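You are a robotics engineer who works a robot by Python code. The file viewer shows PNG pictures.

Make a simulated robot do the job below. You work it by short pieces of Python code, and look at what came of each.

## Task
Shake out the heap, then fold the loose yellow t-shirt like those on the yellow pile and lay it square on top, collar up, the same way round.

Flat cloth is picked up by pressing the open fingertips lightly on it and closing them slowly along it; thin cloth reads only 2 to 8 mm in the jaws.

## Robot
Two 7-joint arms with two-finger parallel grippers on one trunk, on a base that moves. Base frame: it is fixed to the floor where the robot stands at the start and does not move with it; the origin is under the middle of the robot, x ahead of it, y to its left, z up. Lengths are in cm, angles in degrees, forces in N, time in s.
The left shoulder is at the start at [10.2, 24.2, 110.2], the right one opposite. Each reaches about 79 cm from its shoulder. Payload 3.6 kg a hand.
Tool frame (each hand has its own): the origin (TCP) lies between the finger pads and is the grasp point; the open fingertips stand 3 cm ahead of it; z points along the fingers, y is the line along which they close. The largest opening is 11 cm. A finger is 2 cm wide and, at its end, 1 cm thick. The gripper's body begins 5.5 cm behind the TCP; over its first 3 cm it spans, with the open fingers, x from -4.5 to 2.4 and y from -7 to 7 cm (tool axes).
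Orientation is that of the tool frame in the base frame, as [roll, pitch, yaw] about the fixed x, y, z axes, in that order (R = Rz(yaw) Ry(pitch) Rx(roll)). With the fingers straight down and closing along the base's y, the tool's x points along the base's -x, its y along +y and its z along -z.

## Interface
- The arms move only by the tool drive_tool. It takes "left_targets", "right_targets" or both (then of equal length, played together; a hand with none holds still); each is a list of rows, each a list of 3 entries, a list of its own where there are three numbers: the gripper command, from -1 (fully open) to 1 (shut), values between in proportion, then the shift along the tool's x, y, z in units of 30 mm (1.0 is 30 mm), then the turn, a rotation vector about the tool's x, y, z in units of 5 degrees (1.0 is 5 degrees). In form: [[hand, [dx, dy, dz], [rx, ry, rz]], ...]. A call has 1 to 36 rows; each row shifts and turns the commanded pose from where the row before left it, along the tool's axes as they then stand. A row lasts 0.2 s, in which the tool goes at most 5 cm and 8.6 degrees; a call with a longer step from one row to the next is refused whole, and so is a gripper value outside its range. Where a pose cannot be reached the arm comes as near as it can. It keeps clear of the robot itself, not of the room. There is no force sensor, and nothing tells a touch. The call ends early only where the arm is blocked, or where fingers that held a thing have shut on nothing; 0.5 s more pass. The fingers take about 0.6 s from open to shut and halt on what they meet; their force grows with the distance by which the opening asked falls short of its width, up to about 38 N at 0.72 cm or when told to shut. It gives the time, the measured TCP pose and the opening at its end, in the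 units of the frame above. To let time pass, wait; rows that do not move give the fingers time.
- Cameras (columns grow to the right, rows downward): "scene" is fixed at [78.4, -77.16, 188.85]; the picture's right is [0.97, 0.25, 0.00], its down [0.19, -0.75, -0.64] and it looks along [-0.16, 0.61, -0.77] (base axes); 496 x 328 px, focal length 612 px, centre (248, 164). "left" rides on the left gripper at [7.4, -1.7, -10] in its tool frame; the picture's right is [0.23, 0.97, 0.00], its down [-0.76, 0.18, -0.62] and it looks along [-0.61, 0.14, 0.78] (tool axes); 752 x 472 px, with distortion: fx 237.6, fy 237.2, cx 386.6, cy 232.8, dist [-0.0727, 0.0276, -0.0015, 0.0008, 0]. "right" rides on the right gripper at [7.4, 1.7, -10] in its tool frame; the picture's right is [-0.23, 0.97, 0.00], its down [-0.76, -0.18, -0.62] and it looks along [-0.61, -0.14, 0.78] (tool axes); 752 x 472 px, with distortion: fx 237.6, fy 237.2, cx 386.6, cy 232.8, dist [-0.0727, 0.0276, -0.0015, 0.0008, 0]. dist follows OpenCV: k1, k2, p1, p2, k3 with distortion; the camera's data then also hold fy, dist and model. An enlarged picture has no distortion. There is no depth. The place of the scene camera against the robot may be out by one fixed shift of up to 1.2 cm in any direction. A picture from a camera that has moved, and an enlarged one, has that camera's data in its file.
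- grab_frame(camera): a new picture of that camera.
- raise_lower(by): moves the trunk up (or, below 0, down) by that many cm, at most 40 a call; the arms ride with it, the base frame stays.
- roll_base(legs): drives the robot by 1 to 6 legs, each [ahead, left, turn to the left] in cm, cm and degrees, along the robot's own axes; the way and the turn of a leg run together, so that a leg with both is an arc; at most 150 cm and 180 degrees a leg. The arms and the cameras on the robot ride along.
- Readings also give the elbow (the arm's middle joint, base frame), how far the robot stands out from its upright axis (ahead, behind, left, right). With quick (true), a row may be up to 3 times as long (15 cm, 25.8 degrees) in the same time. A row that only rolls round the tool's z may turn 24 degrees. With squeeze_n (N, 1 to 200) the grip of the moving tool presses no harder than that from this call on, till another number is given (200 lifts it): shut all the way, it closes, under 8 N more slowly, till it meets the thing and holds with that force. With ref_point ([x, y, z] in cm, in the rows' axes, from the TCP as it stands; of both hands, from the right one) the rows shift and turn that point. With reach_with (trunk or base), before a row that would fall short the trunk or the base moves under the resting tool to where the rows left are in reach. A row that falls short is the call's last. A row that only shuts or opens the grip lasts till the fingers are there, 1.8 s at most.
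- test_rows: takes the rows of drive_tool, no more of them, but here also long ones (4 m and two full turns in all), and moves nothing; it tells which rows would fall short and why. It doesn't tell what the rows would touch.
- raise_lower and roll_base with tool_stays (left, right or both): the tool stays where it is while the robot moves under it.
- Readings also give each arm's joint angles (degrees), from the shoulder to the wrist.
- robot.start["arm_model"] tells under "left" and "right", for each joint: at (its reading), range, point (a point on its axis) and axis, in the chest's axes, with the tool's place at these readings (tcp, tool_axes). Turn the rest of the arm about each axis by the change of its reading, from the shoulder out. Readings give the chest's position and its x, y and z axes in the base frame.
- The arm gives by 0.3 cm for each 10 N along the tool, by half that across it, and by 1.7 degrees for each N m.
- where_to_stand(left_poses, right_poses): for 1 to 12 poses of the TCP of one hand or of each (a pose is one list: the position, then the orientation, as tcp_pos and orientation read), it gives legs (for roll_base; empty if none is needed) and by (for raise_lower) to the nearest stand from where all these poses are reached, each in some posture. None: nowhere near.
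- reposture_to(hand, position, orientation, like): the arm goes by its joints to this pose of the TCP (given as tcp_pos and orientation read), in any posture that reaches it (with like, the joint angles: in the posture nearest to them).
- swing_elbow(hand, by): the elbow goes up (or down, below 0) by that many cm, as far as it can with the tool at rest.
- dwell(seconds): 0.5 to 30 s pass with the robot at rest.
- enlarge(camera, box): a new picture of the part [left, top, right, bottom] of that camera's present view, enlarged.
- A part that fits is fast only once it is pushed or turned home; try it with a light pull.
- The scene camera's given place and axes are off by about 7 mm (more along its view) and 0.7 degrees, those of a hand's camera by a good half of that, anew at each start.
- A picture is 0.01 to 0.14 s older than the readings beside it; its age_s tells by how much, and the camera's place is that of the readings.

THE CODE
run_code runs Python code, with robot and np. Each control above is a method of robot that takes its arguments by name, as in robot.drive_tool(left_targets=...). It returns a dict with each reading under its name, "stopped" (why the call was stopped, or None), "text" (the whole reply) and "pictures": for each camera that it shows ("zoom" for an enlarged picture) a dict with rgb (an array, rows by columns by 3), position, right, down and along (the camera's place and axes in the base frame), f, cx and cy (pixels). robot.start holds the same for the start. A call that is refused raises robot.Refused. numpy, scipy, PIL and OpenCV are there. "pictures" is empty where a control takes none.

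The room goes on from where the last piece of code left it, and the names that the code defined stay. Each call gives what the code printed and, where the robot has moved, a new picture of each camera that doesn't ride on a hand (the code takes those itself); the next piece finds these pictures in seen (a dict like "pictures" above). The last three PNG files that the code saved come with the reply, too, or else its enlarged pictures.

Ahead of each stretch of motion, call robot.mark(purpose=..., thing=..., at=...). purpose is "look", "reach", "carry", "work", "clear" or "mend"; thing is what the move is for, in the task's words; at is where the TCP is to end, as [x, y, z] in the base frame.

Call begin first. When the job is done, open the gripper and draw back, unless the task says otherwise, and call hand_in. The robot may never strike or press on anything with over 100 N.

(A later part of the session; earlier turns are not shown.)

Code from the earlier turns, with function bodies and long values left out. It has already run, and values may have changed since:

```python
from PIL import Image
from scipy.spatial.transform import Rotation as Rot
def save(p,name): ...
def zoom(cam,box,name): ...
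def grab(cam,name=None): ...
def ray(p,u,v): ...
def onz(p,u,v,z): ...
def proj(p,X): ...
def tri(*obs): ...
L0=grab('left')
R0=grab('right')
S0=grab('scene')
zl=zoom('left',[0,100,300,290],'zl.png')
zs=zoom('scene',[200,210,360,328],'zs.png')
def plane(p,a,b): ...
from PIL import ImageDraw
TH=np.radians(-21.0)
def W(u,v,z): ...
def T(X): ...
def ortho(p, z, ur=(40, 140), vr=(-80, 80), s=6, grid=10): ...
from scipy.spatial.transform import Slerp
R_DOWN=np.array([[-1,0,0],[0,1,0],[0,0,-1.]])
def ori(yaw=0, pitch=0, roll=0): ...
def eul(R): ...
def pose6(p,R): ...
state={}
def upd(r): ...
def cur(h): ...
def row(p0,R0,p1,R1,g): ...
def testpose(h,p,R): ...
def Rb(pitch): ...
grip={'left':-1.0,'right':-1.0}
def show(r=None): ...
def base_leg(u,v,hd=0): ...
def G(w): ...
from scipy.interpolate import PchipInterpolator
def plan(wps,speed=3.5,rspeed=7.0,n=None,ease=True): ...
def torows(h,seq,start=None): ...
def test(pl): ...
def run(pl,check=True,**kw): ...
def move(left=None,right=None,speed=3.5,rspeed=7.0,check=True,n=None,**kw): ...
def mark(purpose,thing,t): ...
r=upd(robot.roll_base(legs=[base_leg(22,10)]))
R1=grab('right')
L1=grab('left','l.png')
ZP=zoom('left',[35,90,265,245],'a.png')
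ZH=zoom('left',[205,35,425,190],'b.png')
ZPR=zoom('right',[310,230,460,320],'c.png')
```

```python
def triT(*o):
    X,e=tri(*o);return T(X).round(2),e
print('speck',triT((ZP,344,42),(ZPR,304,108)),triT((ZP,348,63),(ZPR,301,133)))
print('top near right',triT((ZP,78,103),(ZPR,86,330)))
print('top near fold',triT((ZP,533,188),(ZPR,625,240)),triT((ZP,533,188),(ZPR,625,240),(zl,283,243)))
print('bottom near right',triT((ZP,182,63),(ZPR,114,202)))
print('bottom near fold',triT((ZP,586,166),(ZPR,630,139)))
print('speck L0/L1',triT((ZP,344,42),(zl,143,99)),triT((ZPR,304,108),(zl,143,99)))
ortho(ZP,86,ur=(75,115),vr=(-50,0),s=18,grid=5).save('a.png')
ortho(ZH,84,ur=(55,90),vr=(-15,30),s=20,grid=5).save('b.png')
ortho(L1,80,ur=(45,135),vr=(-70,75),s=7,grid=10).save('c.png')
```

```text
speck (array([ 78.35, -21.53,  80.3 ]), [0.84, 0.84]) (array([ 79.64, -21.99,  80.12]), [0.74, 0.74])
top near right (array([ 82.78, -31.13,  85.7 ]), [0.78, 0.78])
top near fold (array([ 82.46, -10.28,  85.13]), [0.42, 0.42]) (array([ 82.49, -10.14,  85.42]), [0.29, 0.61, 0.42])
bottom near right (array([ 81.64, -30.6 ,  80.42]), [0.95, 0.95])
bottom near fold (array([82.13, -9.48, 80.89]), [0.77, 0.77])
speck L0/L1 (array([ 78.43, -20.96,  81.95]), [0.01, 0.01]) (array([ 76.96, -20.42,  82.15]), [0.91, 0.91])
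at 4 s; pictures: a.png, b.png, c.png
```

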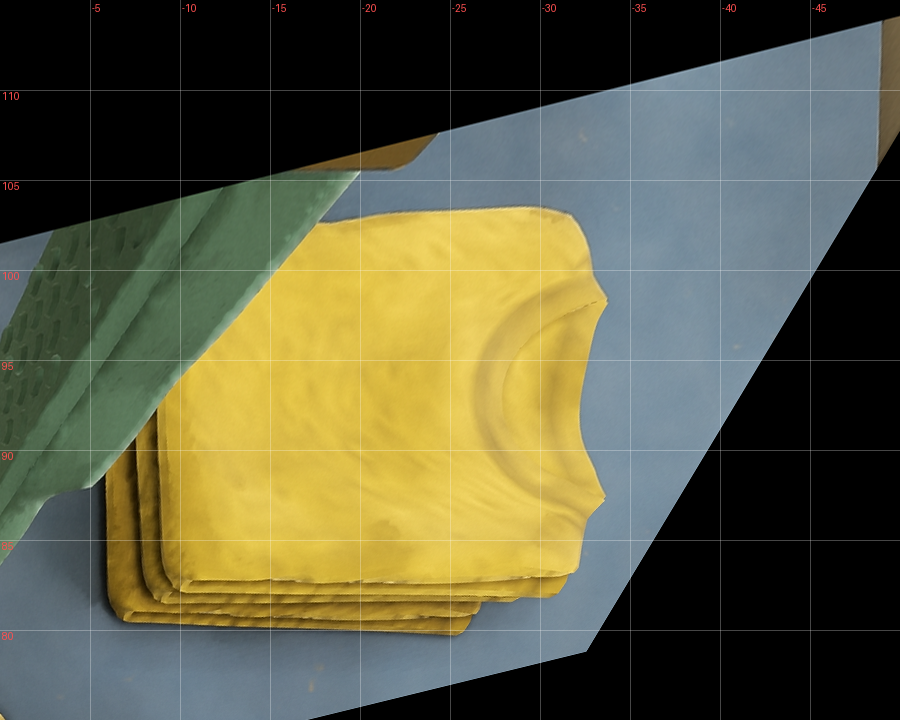

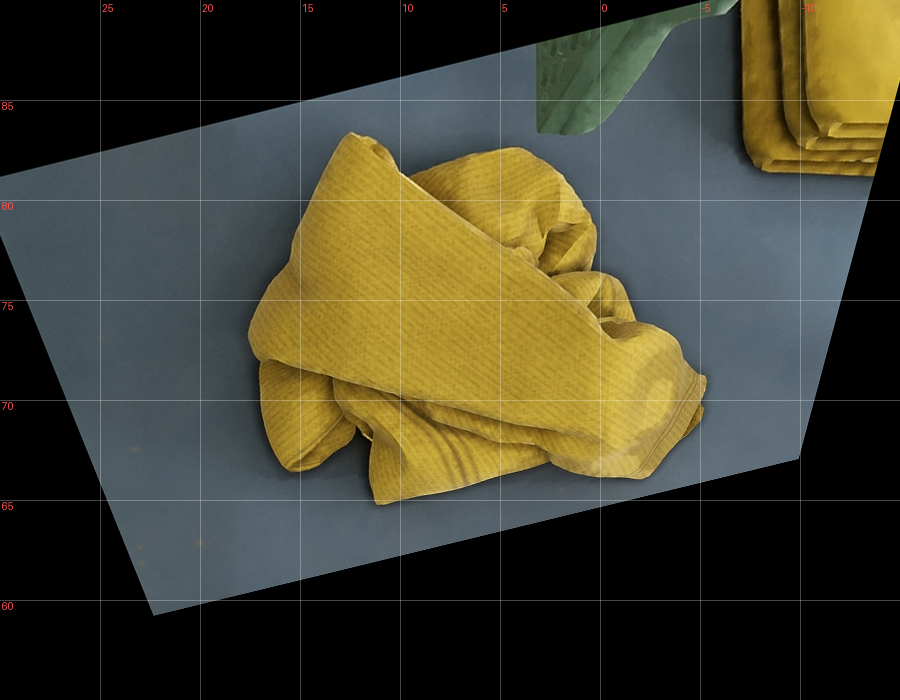

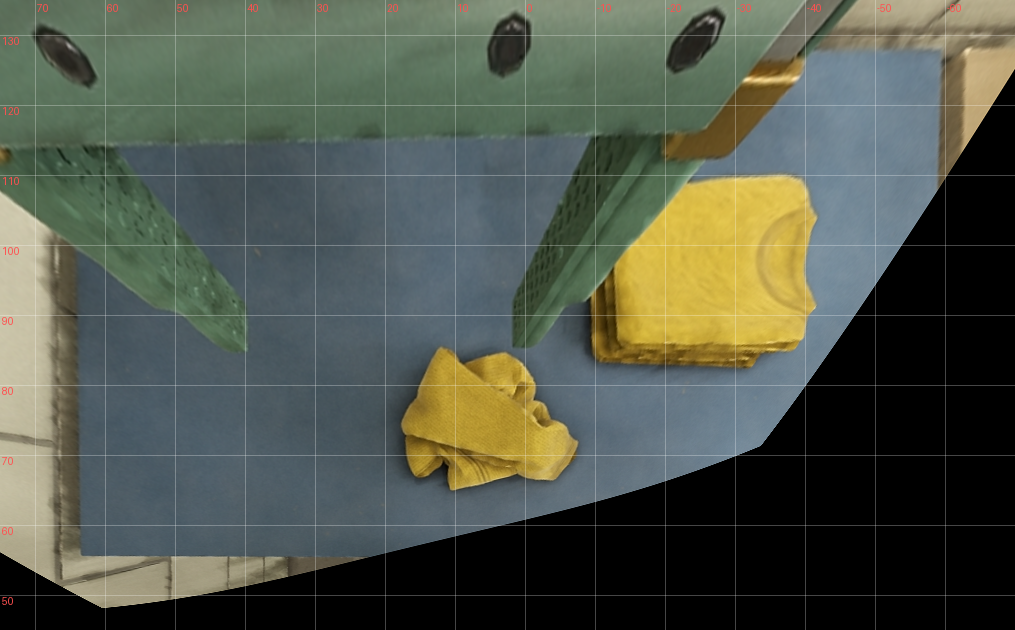

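```python
ZS1=zoom('scene',[210,255,320,328],'a.png')
ZS2=zoom('scene',[245,220,350,290],'b.png')
ZHR=zoom('right',[440,130,640,270],'c.png')
for n in 'ab':
    Image.open(n+'.png').resize((1240,820),Image.LANCZOS).save(n+'.png')
Image.open('c.png').resize((1128,708),Image.LANCZOS).save('c.png')
```

```text
a.png (328, 496, 3) {'position': array([ 78.4 , -77.16, 188.85]), 'right': array([0.9678, 0.2518, 0.    ]), 'down': array([ 0.1944, -0.7475, -0.6352]), 'along': array([-0.1599,  0.6147, -0.7724]), 'f': 2750.1, 'cx': 171.6, 'cy': -408.9, 'age_s': 0.019}
b.png (328, 496, 3) {'position': array([ 78.4 , -77.16, 188.85]), 'right': array([0.9678, 0.2518, 0.    ]), 'down': array([ 0.1944, -0.7475, -0.6352]), 'along': array([-0.1599,  0.6147, -0.7724]), 'f': 2867.9, 'cx': 16.1, 'cy': -262.4, 'age_s': 0.019}
c.png (472, 752, 3) {'position': array([ 41.69, -28.15, 113.32]), 'right': array([5.581e-01, 8.298e-01, 1.000e-04]), 'down': array([ 0.6545, -0.4403,  0.6147]), 'along': array([ 0.51  , -0.343 , -0.7888]), 'f': 763.4, 'cx': -136.6, 'cy': 344.4, 'age_s': 0.037}
at 4 s; pictures: a.png, b.png, c.png
```

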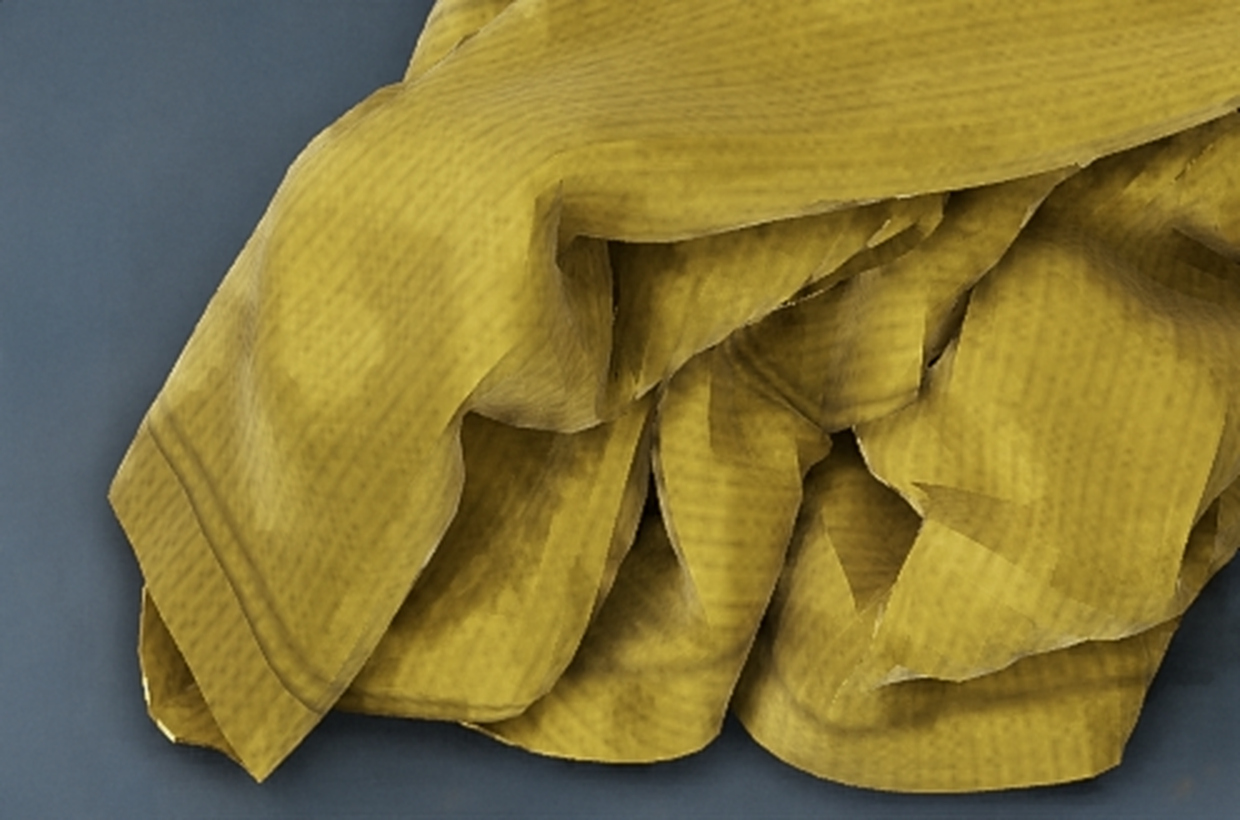

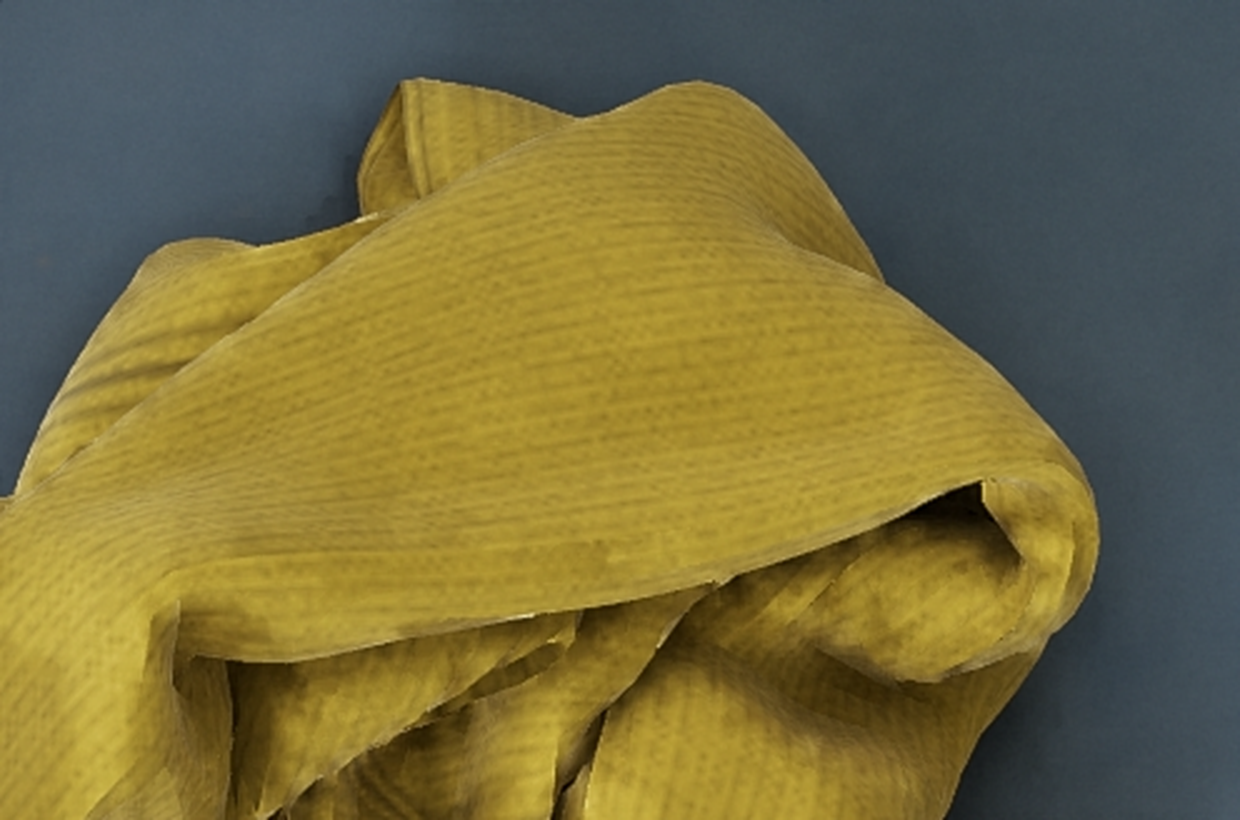

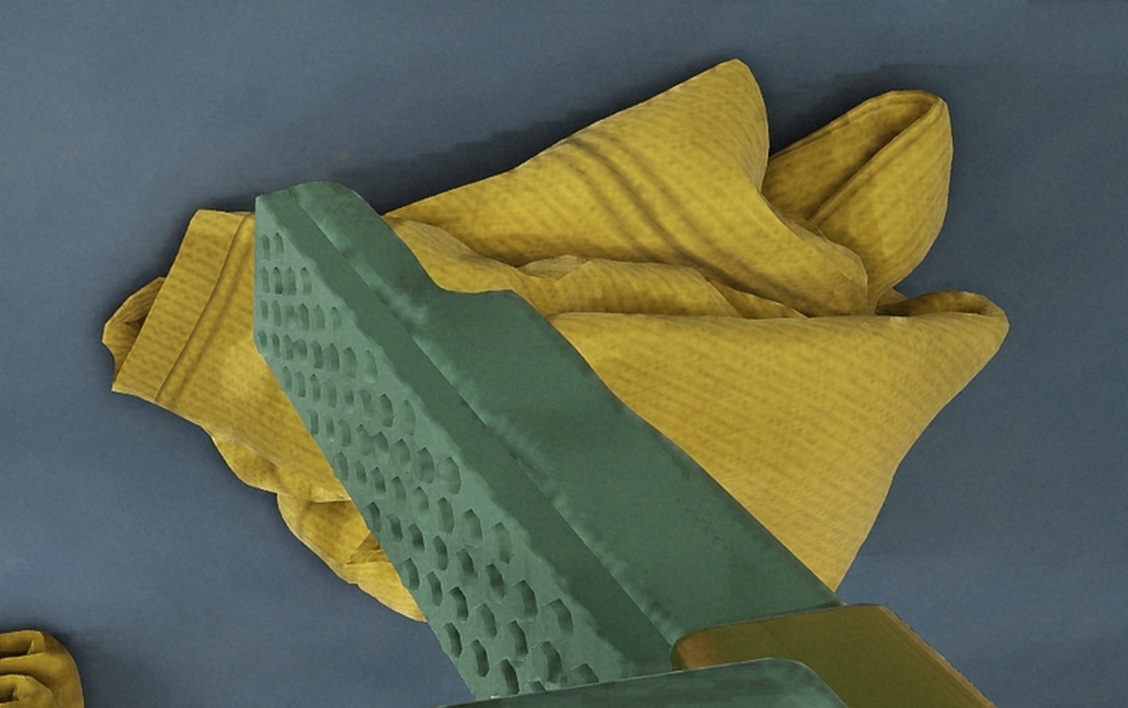

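```python
ZA=zoom('left',[280,45,400,125],'a.png')
ZB=zoom('right',[515,135,635,210],'b.png')
ZC=zoom('left',[225,70,345,175],'c.png')
for n in 'abc':
    Image.open(n+'.png').resize((1128,708),Image.LANCZOS).save(n+'.png')
```

```text
a.png (472, 752, 3) {'position': array([ 64.11,  -7.13, 123.74]), 'right': array([ 0.1272,  0.9918, -0.0096]), 'down': array([ 0.7751, -0.0933,  0.625 ]), 'along': array([ 0.619 , -0.087 , -0.7806]), 'f': 1294.3, 'cx': 641.8, 'cy': 1066.9, 'age_s': 0.03}
b.png (472, 752, 3) {'position': array([ 41.69, -28.15, 113.32]), 'right': array([5.581e-01, 8.298e-01, 1.000e-04]), 'down': array([ 0.6545, -0.4403,  0.6147]), 'along': array([ 0.51  , -0.343 , -0.7888]), 'f': 1383.3, 'cx': -761.7, 'cy': 600.1, 'age_s': 0.037}
c.png (472, 752, 3) {'position': array([ 64.11,  -7.13, 123.74]), 'right': array([ 0.1272,  0.9918, -0.0096]), 'down': array([ 0.7751, -0.0933,  0.625 ]), 'along': array([ 0.619 , -0.087 , -0.7806]), 'f': 1000.0, 'cx': 820.4, 'cy': 716.5, 'age_s': 0.03}
at 4 s; pictures: a.png, b.png, c.png
```

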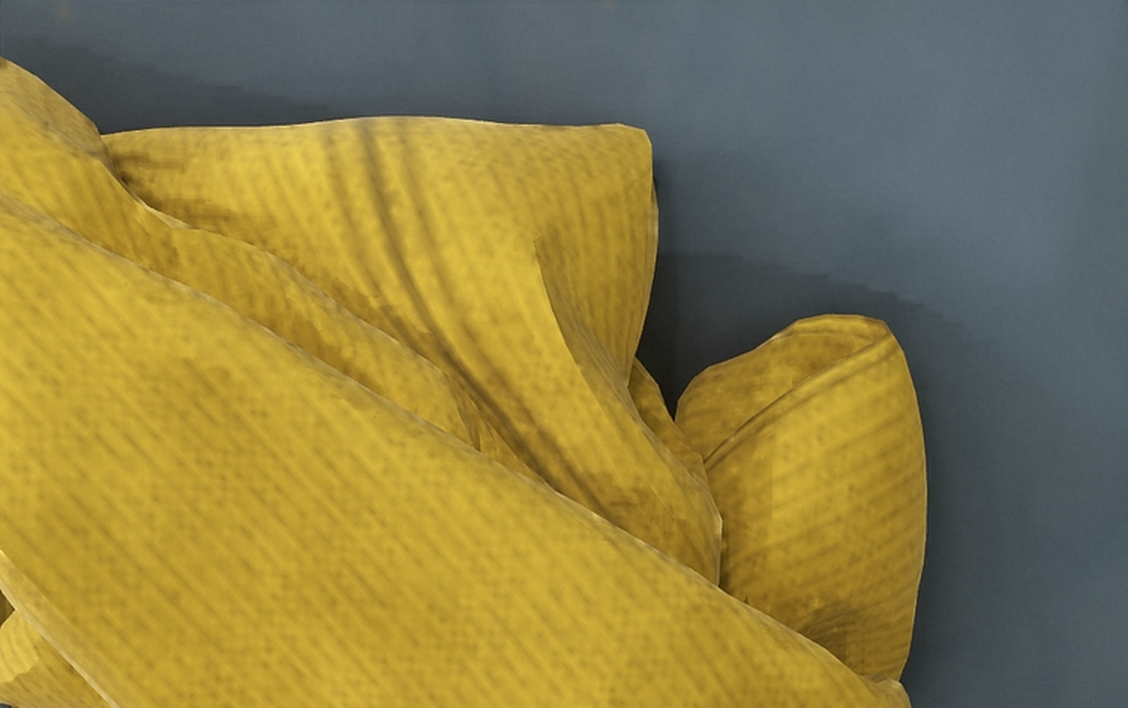

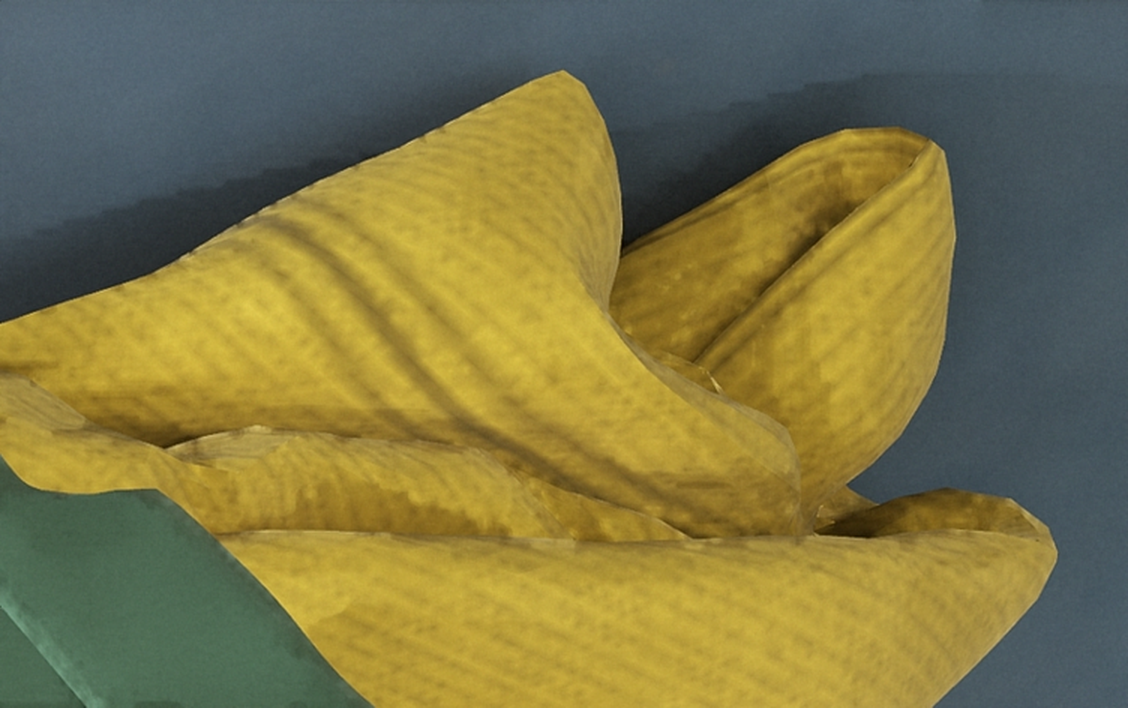

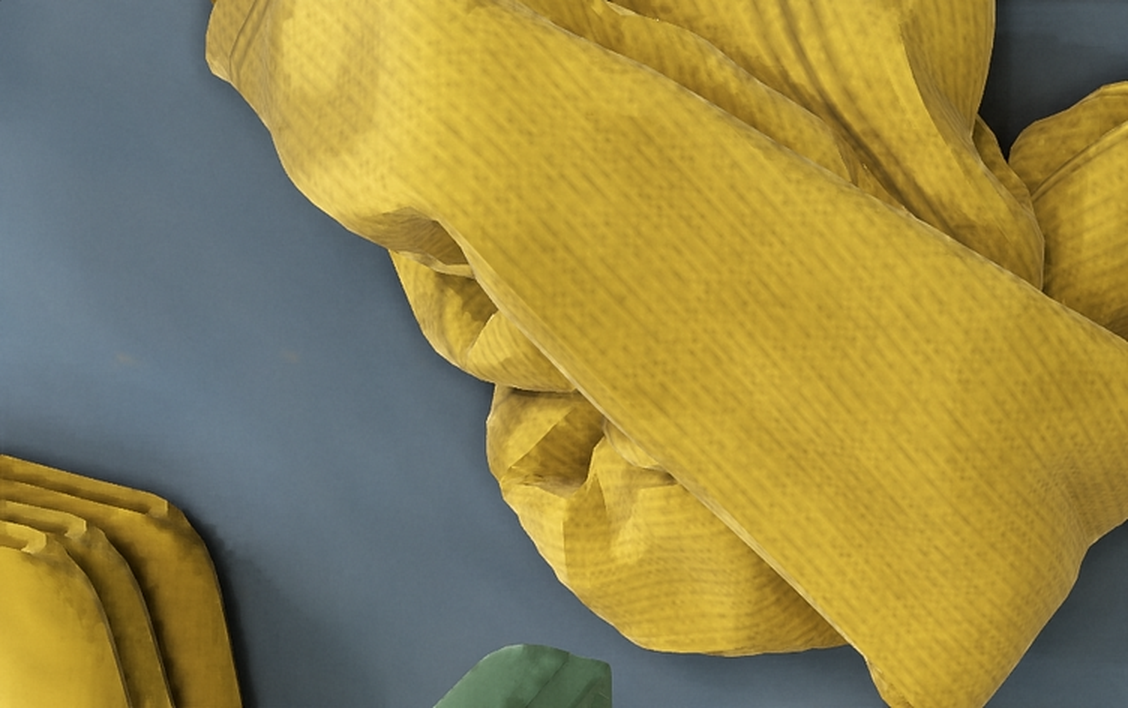

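```python
print('hem c1',triT((ZH,188,26),(ZS1,110/2.5,497/2.5),(ZHR,197/1.5,210/1.5)),triT((ZH,188,26),(ZHR,197/1.5,210/1.5)))
print('hem c2',triT((ZH,127,136),(ZS1,262/2.5,782/2.5),(ZHR,113/1.5,390/1.5)),triT((ZH,127,136),(ZHR,113/1.5,390/1.5)))
print('cuff',triT((ZA,885/1.5,325/1.5),(ZB,935/1.5,143/1.5),(ZS2,405/2.5,80/2.5)),triT((ZA,885/1.5,325/1.5),(ZB,935/1.5,143/1.5)))
print('tri tip',triT((ZA,640/1.5,128/1.5),(ZB,563/1.5,72/1.5),(ZS2,165/2.5,243/2.5)),triT((ZA,640/1.5,128/1.5),(ZB,563/1.5,72/1.5)))
print('cuff edge',triT((ZA,706/1.5,462/1.5),(ZB,698/1.5,360/1.5)))
print('top left',triT((ZH,576,292),(ZB,1055/1.5,550/1.5),(ZS2,700/2.5,82/2.5)))
S1=grab('scene')
ortho(L1,80.5,ur=(50,110),vr=(-45,70),s=10,grid=0).save('a.png')
ortho(R1,80.5,ur=(50,110),vr=(-45,70),s=10,grid=0).save('b.png')
ortho(S1,80.5,ur=(50,110),vr=(-45,70),s=10,grid=0).save('c.png')
```

```text
hem c1 (array([65.24, -2.9 , 81.78]), [0.98, 0.5, 0.57]) (array([65.75, -3.  , 80.78]), [0.66, 0.66])
hem c2 (array([70.48, -5.85, 82.59]), [0.91, 0.34, 0.67]) (array([70.96, -6.01, 81.8 ]), [0.72, 0.72])
cuff (array([65.74, 15.85, 83.53]), [0.83, 0.74, 0.71]) (array([66.02, 15.78, 82.66]), [0.62, 0.62])
tri tip (array([63.97, 11.16, 82.57]), [0.91, 0.82, 0.76]) (array([64.31, 11.04, 81.48]), [0.67, 0.67])
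cuff edge (array([68.75, 13.11, 83.07]), [0.7, 0.7])
top left (array([71.16, 17.42, 86.41]), [1.04, 0.76, 0.73])
at 4 s; pictures: a.png, b.png, c.png
```

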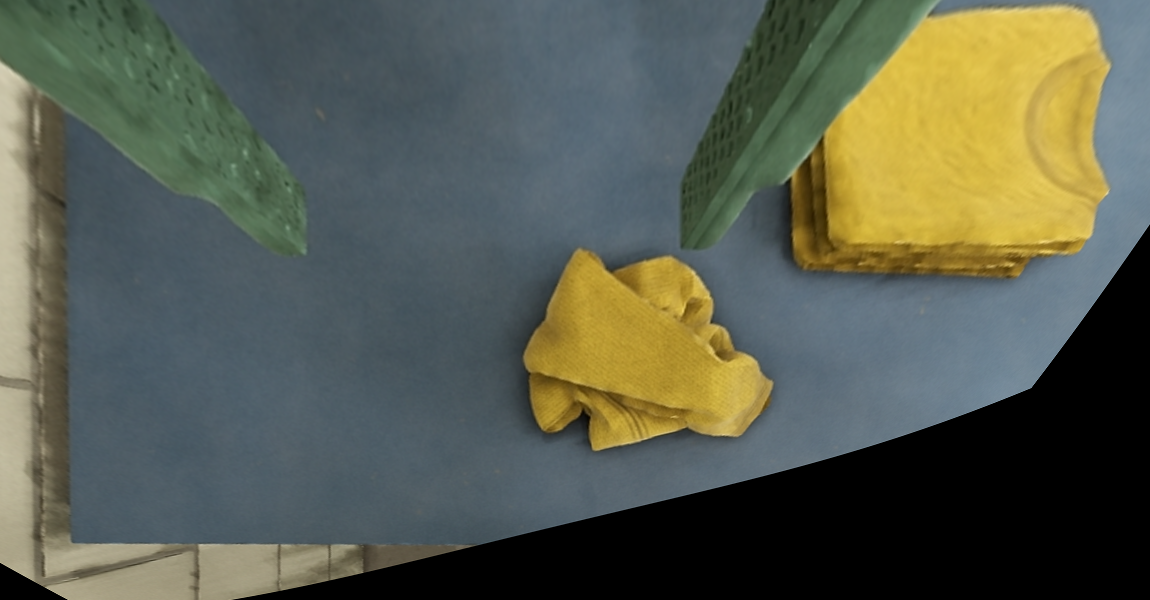

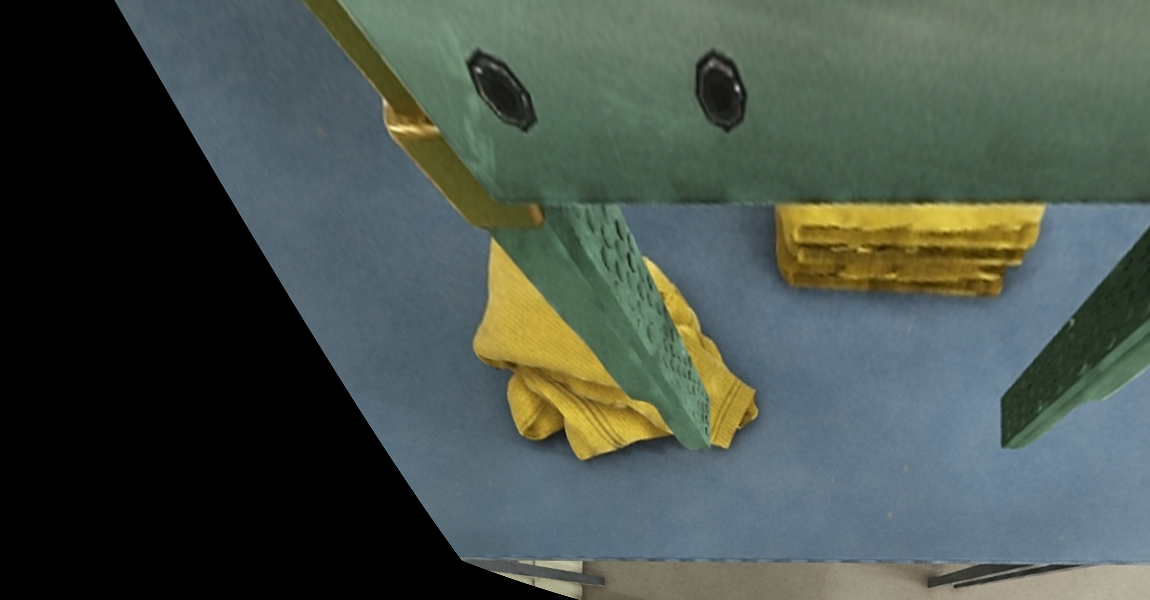

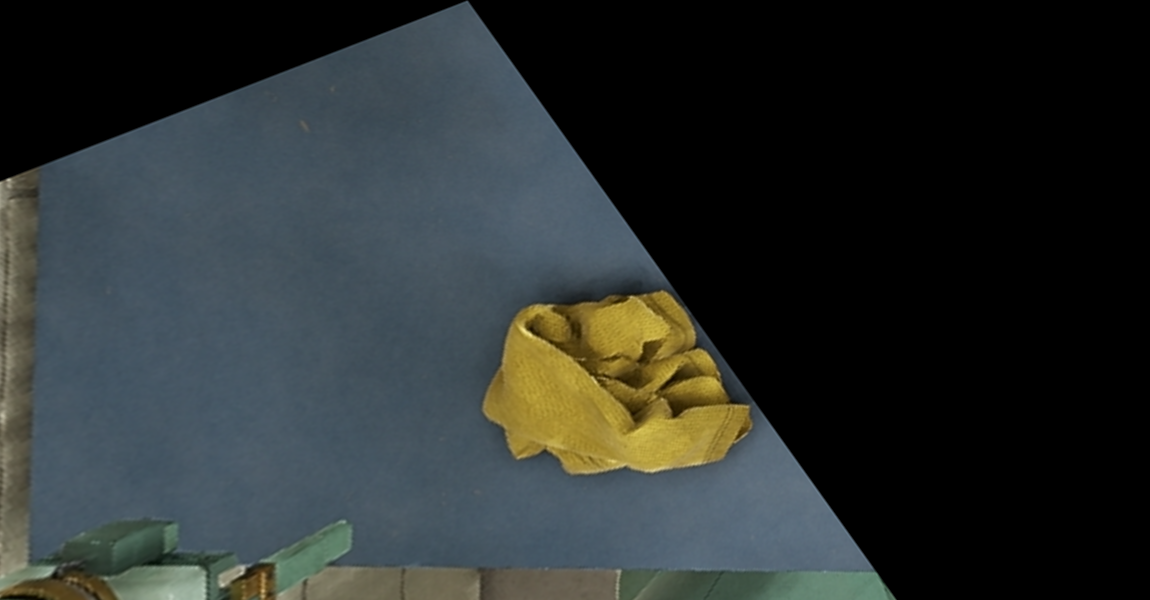

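```python
def tips(h,w=None):
    p,R=cur(h);w=state[h+'_grip_width'] if w is None else w
    return np.array([p+R@np.array([x,s*(w/2+t),3.0]) for s in(-1,1) for t in(0,1) for x in(-1,1)])
def ov(p,pts,name,sc=1):
    im=Image.fromarray(p['rgb']);im=im.resize((int(im.width*sc),int(im.height*sc)),Image.LANCZOS);d=ImageDraw.Draw(im)
    for i,q in enumerate(proj(p,pts)*sc):
        d.ellipse([q[0]-2,q[1]-2,q[0]+2,q[1]+2],fill='red');d.text(tuple(q+3),str(i),fill='white')
    if name: im.save(name)
    return im
def zq(cam,box): return robot.enlarge(camera=cam,box=box)['pictures']['zoom']
FL=zq('left',[240,140,520,270]);FR=zq('right',[250,140,530,270])
a=ov(FL,tips('left'),None,1.5);b=ov(FR,tips('right'),None,1.5)
a.save('a.png');b.save('b.png')
FS1=zq('scene',[255,115,338,170]);FS2=zq('scene',[60,245,143,300])
a=ov(FS1,tips('left'),None,1.5);b=ov(FS2,tips('right'),None,1.5)
c=Image.new('RGB',(1488,492));c.paste(a,(0,0));c.paste(b,(744,0));c.save('c.png')
```

```text
at 4 s; pictures: a.png, b.png, c.png
```

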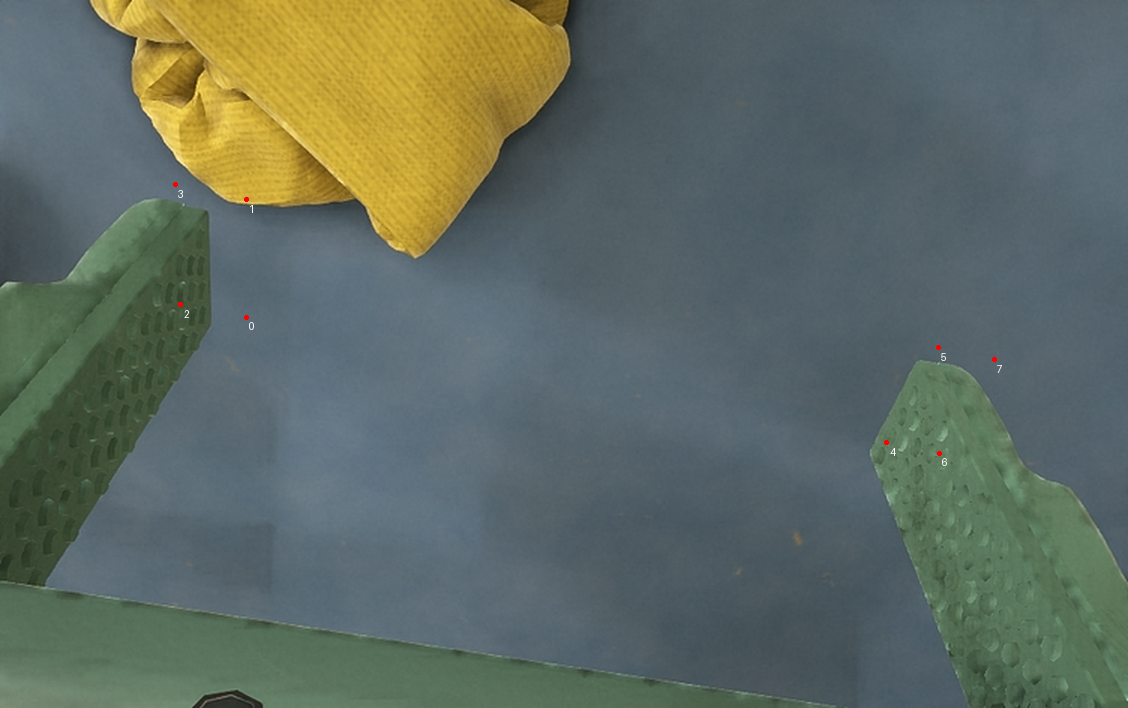

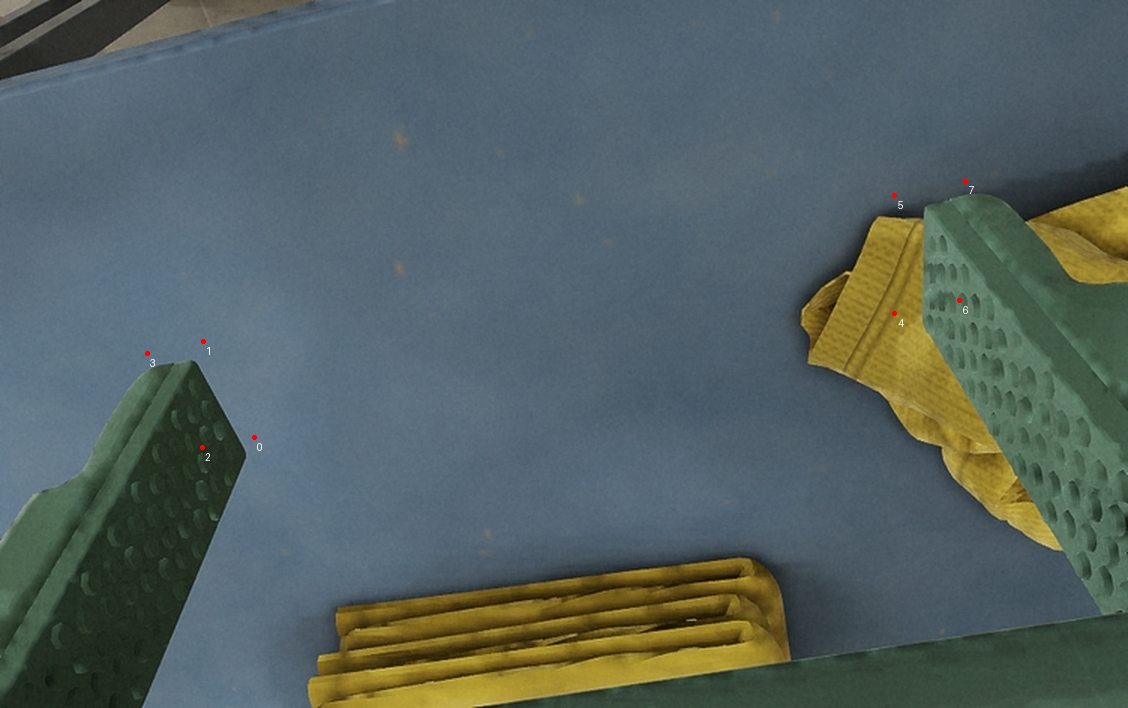

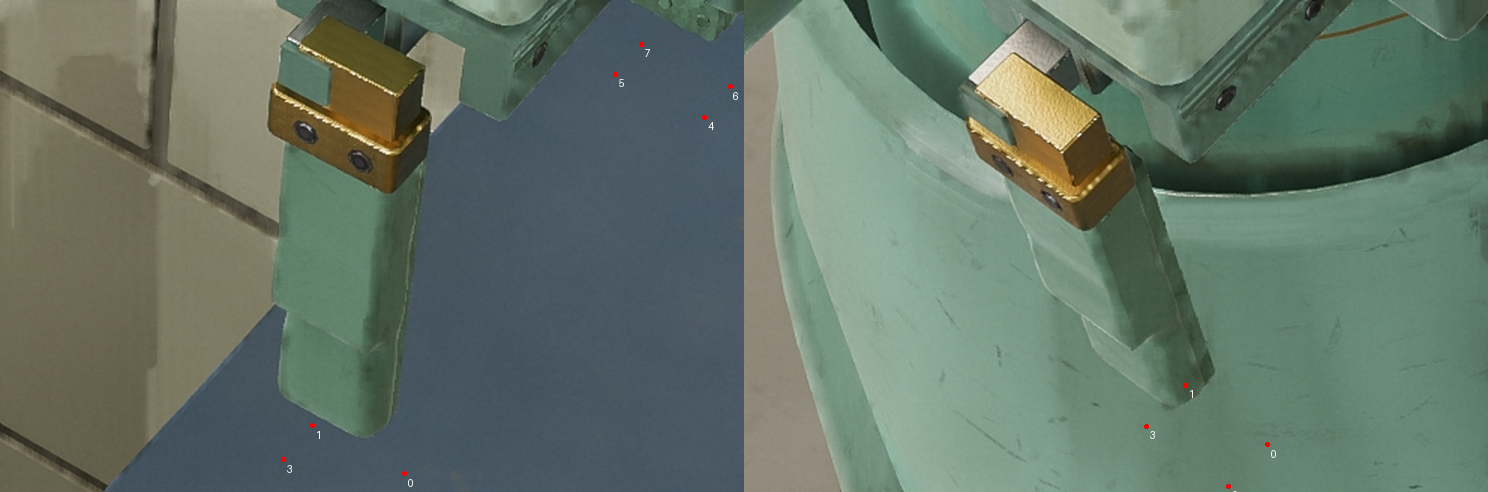

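```python
from scipy.optimize import least_squares
def o2p(p,x,y,z=80.5,u1=110,v1=70,s=10): return tuple(proj(p,W(u1-y/s,v1-x/s,z))[0])
cams={}
def reg(p,cam,pose): p['cam']=cam;p['pose']=pose;return p
for p in(L0,zl):reg(p,'left','L0')
for p in(L1,ZP,ZH,ZA,ZC,FL):reg(p,'left','L1')
reg(R0,'right','R0')
for p in(R1,ZPR,ZHR,ZB,FR):reg(p,'right','R1')
for p in(S0,S1,zs,ZS1,ZS2,FS1,FS2):reg(p,'scene',None)
PTS=[ # (on table?, obs)
(1,[(L1,*o2p(L1,320,114)),(R1,*o2p(R1,319,131)),(S1,*o2p(S1,304,126)),(FL,797/1.5,538/1.5)]),
(1,[(ZP,344,42),(ZPR,304,108),(zl,143,99)]),
(1,[(ZP,348,63),(ZPR,301,133)]),
(1,[(L1,*o2p(L1,497,471)),(R1,*o2p(R1,489,482)),(S1,*o2p(S1,478,492))]),
(1,[(L1,*o2p(L1,72,542)),(S0,351,79.7),(R0,750,256)]),
(0,[(ZH,188,26),(ZS1,110/2.5,497/2.5),(ZHR,197/1.5,210/1.5),(zl,443,101)]),
(0,[(ZH,127,136),(ZS1,262/2.5,782/2.5),(ZHR,113/1.5,390/1.5),(zl,384,137)]),
(0,[(ZA,885/1.5,325/1.5),(ZB,935/1.5,143/1.5),(ZS2,405/2.5,80/2.5)]),
(0,[(ZA,640/1.5,128/1.5),(ZB,563/1.5,72/1.5),(ZS2,165/2.5,243/2.5),(R0,476,267.5)]),
(0,[(ZA,706/1.5,462/1.5),(ZB,698/1.5,360/1.5)]),
(0,[(ZP,78,103),(ZPR,86,330)]),
(0,[(ZP,182,63),(ZPR,114,202)]),
]
PTS=[(t,o) for t,o in PTS]
toolL=cur('left');toolR=cur('right')
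OWN=[(FL,toolL,(1,-1,0),(208,211)),(FL,toolL,(-1,-1,0),(210,326)),(FL,toolL,(1,1,0),(920,361)),(FL,toolL,(-1,1,0),(870,452)),
     (FR,toolR,(1,-1,0),(193,361)),(FR,toolR,(-1,-1,0),(246,455)),(FR,toolR,(1,1,0),(925,207)),(FR,toolR,(-1,1,0),(925,326))]
SC=[(FS1,toolL,'L1',(1,-1,1),(278,400)),(FS1,toolL,'L1',(-1,-1,1),(372,443)),(FS1,toolL,'L1',(-1,-1,0),(396,415)),
    (FS2,toolR,'R1',(1,-1,1),(1087-744,347)),(FS2,toolR,'R1',(-1,-1,1),(1173-744,412)),(FS2,toolR,'R1',(-1,-1,0),(1214-744,375))]
def corr(p,c,dp=None):
    q=dict(p);M=np.stack([p['right'],p['down'],p['along']],1)
    M2=M@Rot.from_rotvec(np.radians(c[3:])).as_matrix()
    q['position']=np.array(p['position'])+M@c[:3]+(0 if dp is None else dp);q['right'],q['down'],q['along']=M2.T
    return q
def bundle(PTS,extra=None):
    poses=sorted({o[0]['pose'] for t,ob in PTS for o in ob if o[0]['pose']}|{'L1','R1'})
    X0=np.array([tri(*ob)[0] for t,ob in PTS])
    def unpack(x):
        C={'left':x[0:6],'right':x[6:12],'scene':x[12:18]};g=x[18:21];h=x[21]
        D={k:x[22+3*i:25+3*i] for i,k in enumerate(poses)};D[None]=np.zeros(3)
        return C,g,h,D,x[22+3*len(poses):].reshape(-1,3)
    def ang(q,X,u,v):
        o,d=ray(q,u,v);e=X-o;e=e/np.linalg.norm(e);return np.degrees(np.cross(d,e))
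    def f(x):
        C,g,h,D,X=unpack(x);r=[]
        for k in('left','right'):r+=list(C[k][:3]/0.25)+list(C[k][3:]/0.35)
        r+=list(C['scene'][:3]/0.8)+list(C['scene'][3:]/0.5)+list(g/0.15)
        for k in poses:r+=list(D[k]/0.22)
        for (t,ob),Xi in zip(PTS,X):
            for p,u,v in ob:r+=list(ang(corr(p,C[p['cam']],D[p['pose']]),Xi,u,v)/(0.07 if p['cam']=='scene' else 0.15))
            if t:r.append((Xi[2]-h)/0.03)
        def tp(tool,s):return tool[0]+tool[1]@np.array([s[0]*(1+g[0]),s[1]*(5.5+g[1]+s[2]),3+g[2]])
        for p,tool,s,uv in OWN:r+=list(ang(corr(p,C[p['cam']]),tp(tool,s),uv[0]/1.5,uv[1]/1.5)/0.2)
        for p,tool,k,s,uv in SC:r+=list(ang(corr(p,C['scene']),tp(tool,s)+D[k],uv[0]/1.5,uv[1]/1.5)/0.08)
        if extra:r+=extra(C,g,h,D,X)
        return np.array(r)
    x0=np.r_[np.zeros(21),80.5,np.zeros(3*len(poses)),X0.ravel()]
    s=least_squares(f,x0,loss='soft_l1',f_scale=2)
    cov=np.linalg.inv(s.jac.T@s.jac)
    C,g,h,D,X=unpack(s.x)
    print('cost',s.cost,len(s.fun),'h',h,np.sqrt(cov[21,21]));print({k:v.round(2) for k,v in C.items()},g.round(2),{k:v.round(2) for k,v in D.items()})
    print(np.array([T(x) for x in X]).round(2))
    return C,h,D,X
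CAL,H,DD,XX=bundle(PTS)
```

```text
cost 23.822654192007043 188 h 80.01112555068667 0.34516199083696325
{'left': array([ 0.27,  0.1 , -0.16,  0.77,  0.49,  0.54]), 'right': array([-0.13, -0.38,  0.23, -0.61,  0.01,  0.04]), 'scene': array([ 0.24,  0.15,  1.06, -0.69, -0.02, -0.7 ])} [-0.01  0.18 -0.1 ] {'L0': array([-0.07,  0.16, -0.17]), 'L1': array([ 0.08,  0.06, -0.14]), 'R0': array([ 0.03, -0.05,  0.12]), 'R1': array([-0.04, -0.22,  0.28]), None: array([0., 0., 0.])}
[[ 98.05  38.78  80.02]
 [ 78.12 -21.51  80.01]
 [ 79.28 -21.9   80.01]
 [ 62.13  21.08  80.01]
 [ 55.06  64.74  80.01]
 [ 65.64  -2.97  80.16]
 [ 70.94  -6.01  81.01]
 [ 66.    16.23  81.93]
 [ 64.22  11.43  80.82]
 [ 68.73  13.46  82.42]
 [ 82.49 -31.09  85.42]
 [ 81.36 -30.58  80.04]]
at 4 s; pictures: none, as the robot has not moved
```

```python
H=80.0
def fix(p,cam):
    q=corr(p,CAL[cam]);q['raw']=p;p['cam']=cam;return q
def grab(cam,name=None):
    p=fix(robot.grab_frame(camera=cam)['pictures'][cam],cam)
    if name: save(p,name)
    return p
def zoom(cam,box,name=None,sc=1):
    p=fix(robot.enlarge(camera=cam,box=[int(b) for b in box])['pictures']['zoom'],cam)
    if name:
        im=Image.fromarray(p['rgb']);im.resize((int(im.width*sc),int(im.height*sc)),Image.LANCZOS).save(name)
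    return p
AM=robot.start['arm_model']
def rod(a,t):
    K=np.array([[0,-a[2],a[1]],[a[2],0,-a[0]],[-a[1],a[0],0]]);return np.eye(3)+np.sin(t)*K+(1-np.cos(t))*K@K
def fk(h,q):
    m=AM[h];R=np.eye(3);t=np.zeros(3);ax=[];pt=[]
    for i in range(7):
        a=np.array(m['axis'][i]);a=a/np.linalg.norm(a);p=np.array(m['point'][i])
        ax.append(R@a);pt.append(R@p+t)
        Ri=rod(a,np.radians(q[i]-m['at'][i]));t=t+R@(p-Ri@p);R=R@Ri
    return R@np.array(m['tcp'])+t,R@np.array(m['tool_axes']).T,np.array(ax),np.array(pt)
def chest(): return np.array(state['chest position']),np.array(state['chest axes']).T
for h in('left','right'):
    p,R,_,pt=fk(h,state[h+'_joint angles']);c,Rc=chest();print(c+Rc@p,state[h+'_tcp_pos'],eul(Rc@R),c+Rc@pt[3])
    print(np.linalg.norm(pt[3]-pt[1]),np.linalg.norm(pt[5]-pt[3]),np.linalg.norm(p-pt[5]))
def ik(h,p,R,q0,ch=None,it=60,center=0.0):
    c,Rc=ch or chest();pc=Rc.T@(p-c);Rt=Rc.T@R;q=np.array(q0,float);rg=np.array(AM[h]['range']);mid=rg.mean(1);half=(rg[:,1]-rg[:,0])/2
    for k in range(it):
        pp,RR,ax,pt=fk(h,q);e=np.r_[(pc-pp)/30,Rot.from_matrix(Rt@RR.T).as_rotvec()]
        J=np.vstack([np.cross(ax,pp-pt).T/30,ax.T])
        Ji=J.T@np.linalg.inv(J@J.T+1e-3*np.eye(6));dq=Ji@e
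        if center and k<it-12:
            x=(q-mid)/half;dq+=(np.eye(7)-Ji@J)@(-center*x**5)
        dq*=min(1,0.4/max(1e-9,np.abs(dq).max()));q=np.clip(q+np.degrees(dq),rg[:,0],rg[:,1])
        if not center and np.linalg.norm(e)<1e-3:break
    return q,np.linalg.norm(e),np.min(np.minimum(q-rg[:,0],rg[:,1]-q))
rng=np.random.default_rng(0)
def sols(h,p,R,n=14,ch=None):
    rg=np.array(AM[h]['range']);out=[]
    for i in range(n):
        q0=np.r_[[70,40,-50,80]+rng.normal(0,20,4),rng.uniform(rg[4:,0],rg[4:,1])*0.8]
        q,e,m=ik(h,p,R,q0,ch,center=0.3)
        if e<0.01 and not any(np.abs(q-o[0])[4:].max()<50 for o in out): out.append((q,m))
    return out
for pos,o in [((68,-3,83),(0,0)),((68,-3,83),(60,0)),((68,-3,83),(-60,0)),((85,-3,83),(0,20)),((70,5,140),(0,80)),((70,5,120),(0,45))]:
    print(pos,o,[(q.round(0).tolist(),round(m)) for q,m in sols('right',W(*pos),ori(*o))])
```

```text
[ 71.68222952  -8.14762882 113.7592285 ] [71.72, -8.14, 113.71] [-179.44472982    0.28376452  159.57494868] [ 68.6067167   20.40036933 127.70611691]
31.343047075866767 28.94198659726836 18.996602328087643
[ 47.78739643 -32.36704967 103.17708406] [47.86, -32.41, 103.13] [179.82974185  -0.54178139 159.17862552] [ 31.60546663 -55.18912281 114.71149605]
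31.338007088161337 28.94170182843819 19.000118421224318
(68, -3, 83) (0, 0) [([108.0, 34.0, -112.0, 113.0, -118.0, 84.0, -125.0], 31), ([92.0, 37.0, -93.0, 113.0, 110.0, -103.0, 109.0], 31)]
(68, -3, 83) (60, 0) [([91.0, 37.0, -91.0, 113.0, 111.0, -104.0, 50.0], 31), ([86.0, 37.0, -85.0, 113.0, -140.0, 110.0, 161.0], 11)]
(68, -3, 83) (-60, 0) [([105.0, 35.0, -107.0, 113.0, -121.0, 89.0, -67.0], 31), ([107.0, 35.0, -110.0, 113.0, 111.0, -86.0, 164.0], 8)]
(85, -3, 83) (0, 20) [([50.0, -15.0, -3.0, 86.0, 120.0, 129.0, 138.0], 8), ([109.0, 24.0, -115.0, 86.0, -122.0, 68.0, -131.0], 32), ([87.0, 28.0, -83.0, 86.0, 86.0, -93.0, 87.0], 51)]
(70, 5, 140) (0, 80) [([150.0, 20.0, -73.0, 102.0, 103.0, -124.0, 118.0], 20)]
(70, 5, 120) (0, 45) [([146.0, 24.0, -88.0, 112.0, 125.0, -112.0, 125.0], 24), ([151.0, 24.0, -94.0, 112.0, -121.0, 105.0, -124.0], 19)]
at 4 s; pictures: none, as the robot has not moved
```

```python
def o2(az=0,tilt=0,spin=0):
    return (Rot.from_euler('z',TH+np.radians(az))*Rot.from_euler('y',-tilt,degrees=True)*Rot.from_euler('z',spin,degrees=True)).as_matrix()@R_DOWN
def ps(h,pos,R,ch=None,n=14):
    out=sols(h,W(*pos),R,n,ch);c,Rc=ch or chest()
    print(h,pos,[(q.round(0).astype(int).tolist(),round(m),T(c+Rc@fk(h,q)[3][3]).round(0).tolist()) for q,m in out]);return out
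ps('right',(60,-22,104),o2(70,65))
ps('right',(66,10,95),o2(70,70))
ps('left',(69.2,-3,83.3),o2(-100,0))
ps('left',(69.2,-3,83.3),o2(-100,15))
ps('left',(70,15,130),o2(-70,60))
ps('left',(70,15,130),o2(-90,60))
print(test(plan({'left':[((69.2,-2,95),o2(-100,10)),((69.2,-3,83.3),o2(-100,10)),((69.2,2,100),None),((70,15,130),o2(-75,60))]})))
```

```text
right (60, -22, 104) [([123, 109, -101, 126, 163, -72, -42], 1, [26.0, -45.0, 107.0]), ([93, 109, -78, 126, -44, 65, 90], 18, [26.0, -45.0, 112.0]), ([20, 135, -40, 126, -135, -66, -110], 12, [32.0, -37.0, 131.0])]
right (66, 10, 95) [([44, 34, -43, 133, 72, -60, 15], 11, [48.0, -30.0, 88.0]), ([85, 48, -89, 133, -152, 28, -147], 11, [55.0, -35.0, 103.0]), ([31, 18, -27, 133, -148, 82, 141], 11, [45.0, -22.0, 82.0])]
left (69.2, -3, 83.3) [([100, -13, -102, 68, -117, 94, 133], 10, [62.0, 24.0, 108.0]), ([89, -12, -88, 68, 111, -109, 15], 11, [62.0, 25.0, 103.0])]
left (69.2, -3, 83.3) [([84, -4, -82, 78, 104, -97, 8], 19, [62.0, 30.0, 100.0]), ([95, -3, -95, 78, -116, 82, 137], 20, [63.0, 30.0, 105.0])]
left (70, 15, 130) [([112, 29, -41, 99, -108, 97, 160], 12, [60.0, 48.0, 117.0]), ([112, 28, -40, 99, 130, -98, 40], 34, [60.0, 48.0, 117.0]), ([-9, 145, 55, 99, -22, 48, 134], 2, [44.0, 51.0, 134.0])]
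left (70, 15, 130) [([108, 21, -33, 87, 146, -110, 24], 18, [62.0, 44.0, 115.0]), ([124, 34, -64, 87, -71, 86, 133], 39, [57.0, 50.0, 121.0])]
every row is in reach
at 4 s; pictures: scene
```

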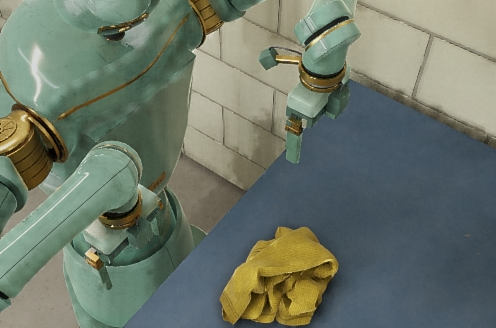

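```python
out=ps('right',(69.2,-3.2,94),o2(75,0))
qA=[q for q,m in out if q[5]<0 and q[4]>0][0]
mark('reach','loose yellow t-shirt',(69.2,-3.0,83.3))
r=upd(robot.reposture_to(hand='right',position=[float(x) for x in W(69.2,-3.2,94)],orientation=[float(x) for x in eul(o2(75,0))],like=[float(x) for x in qA]));show()
Rp=grab('right','r.png')
ortho(Rp,81.5,ur=(55,85),vr=(-15,25),s=20,grid=5).save('a.png')
```

```text
right (69.2, -3.2, 94) [([111, 37, -94, 113, 130, -107, 35], 31, [59.0, -30.0, 114.0]), ([110, 37, -93, 113, -119, 108, 146], 26, [59.0, -30.0, 113.0])]
left T [ 69.9  18.1 113.7] fing [ 0.01 -0.01 -1.  ] y [-0.01  1.   -0.01] w 11.0 elb [ 57.  44. 128.] q [139.7, 22.3, -97.2, 90.5, 163.7, -118.6, 108.4]
right T [69.2 -3.2 93.9] fing [ 0.01 -0.   -1.  ] y [-0.97  0.26 -0.01] w 11.0 elb [ 59. -30. 114.] q [111.7, 37.0, -94.9, 112.9, 129.6, -106.1, 34.4]
t 9.1 base [22.4  9.9] 0.0 out [54.0, 32.0, 40.0, 47.0] chest [ 30.7  10.2 110.6] [-21.9, 54.4] stopped None
at 9 s; pictures: scene, r.png, a.png
```

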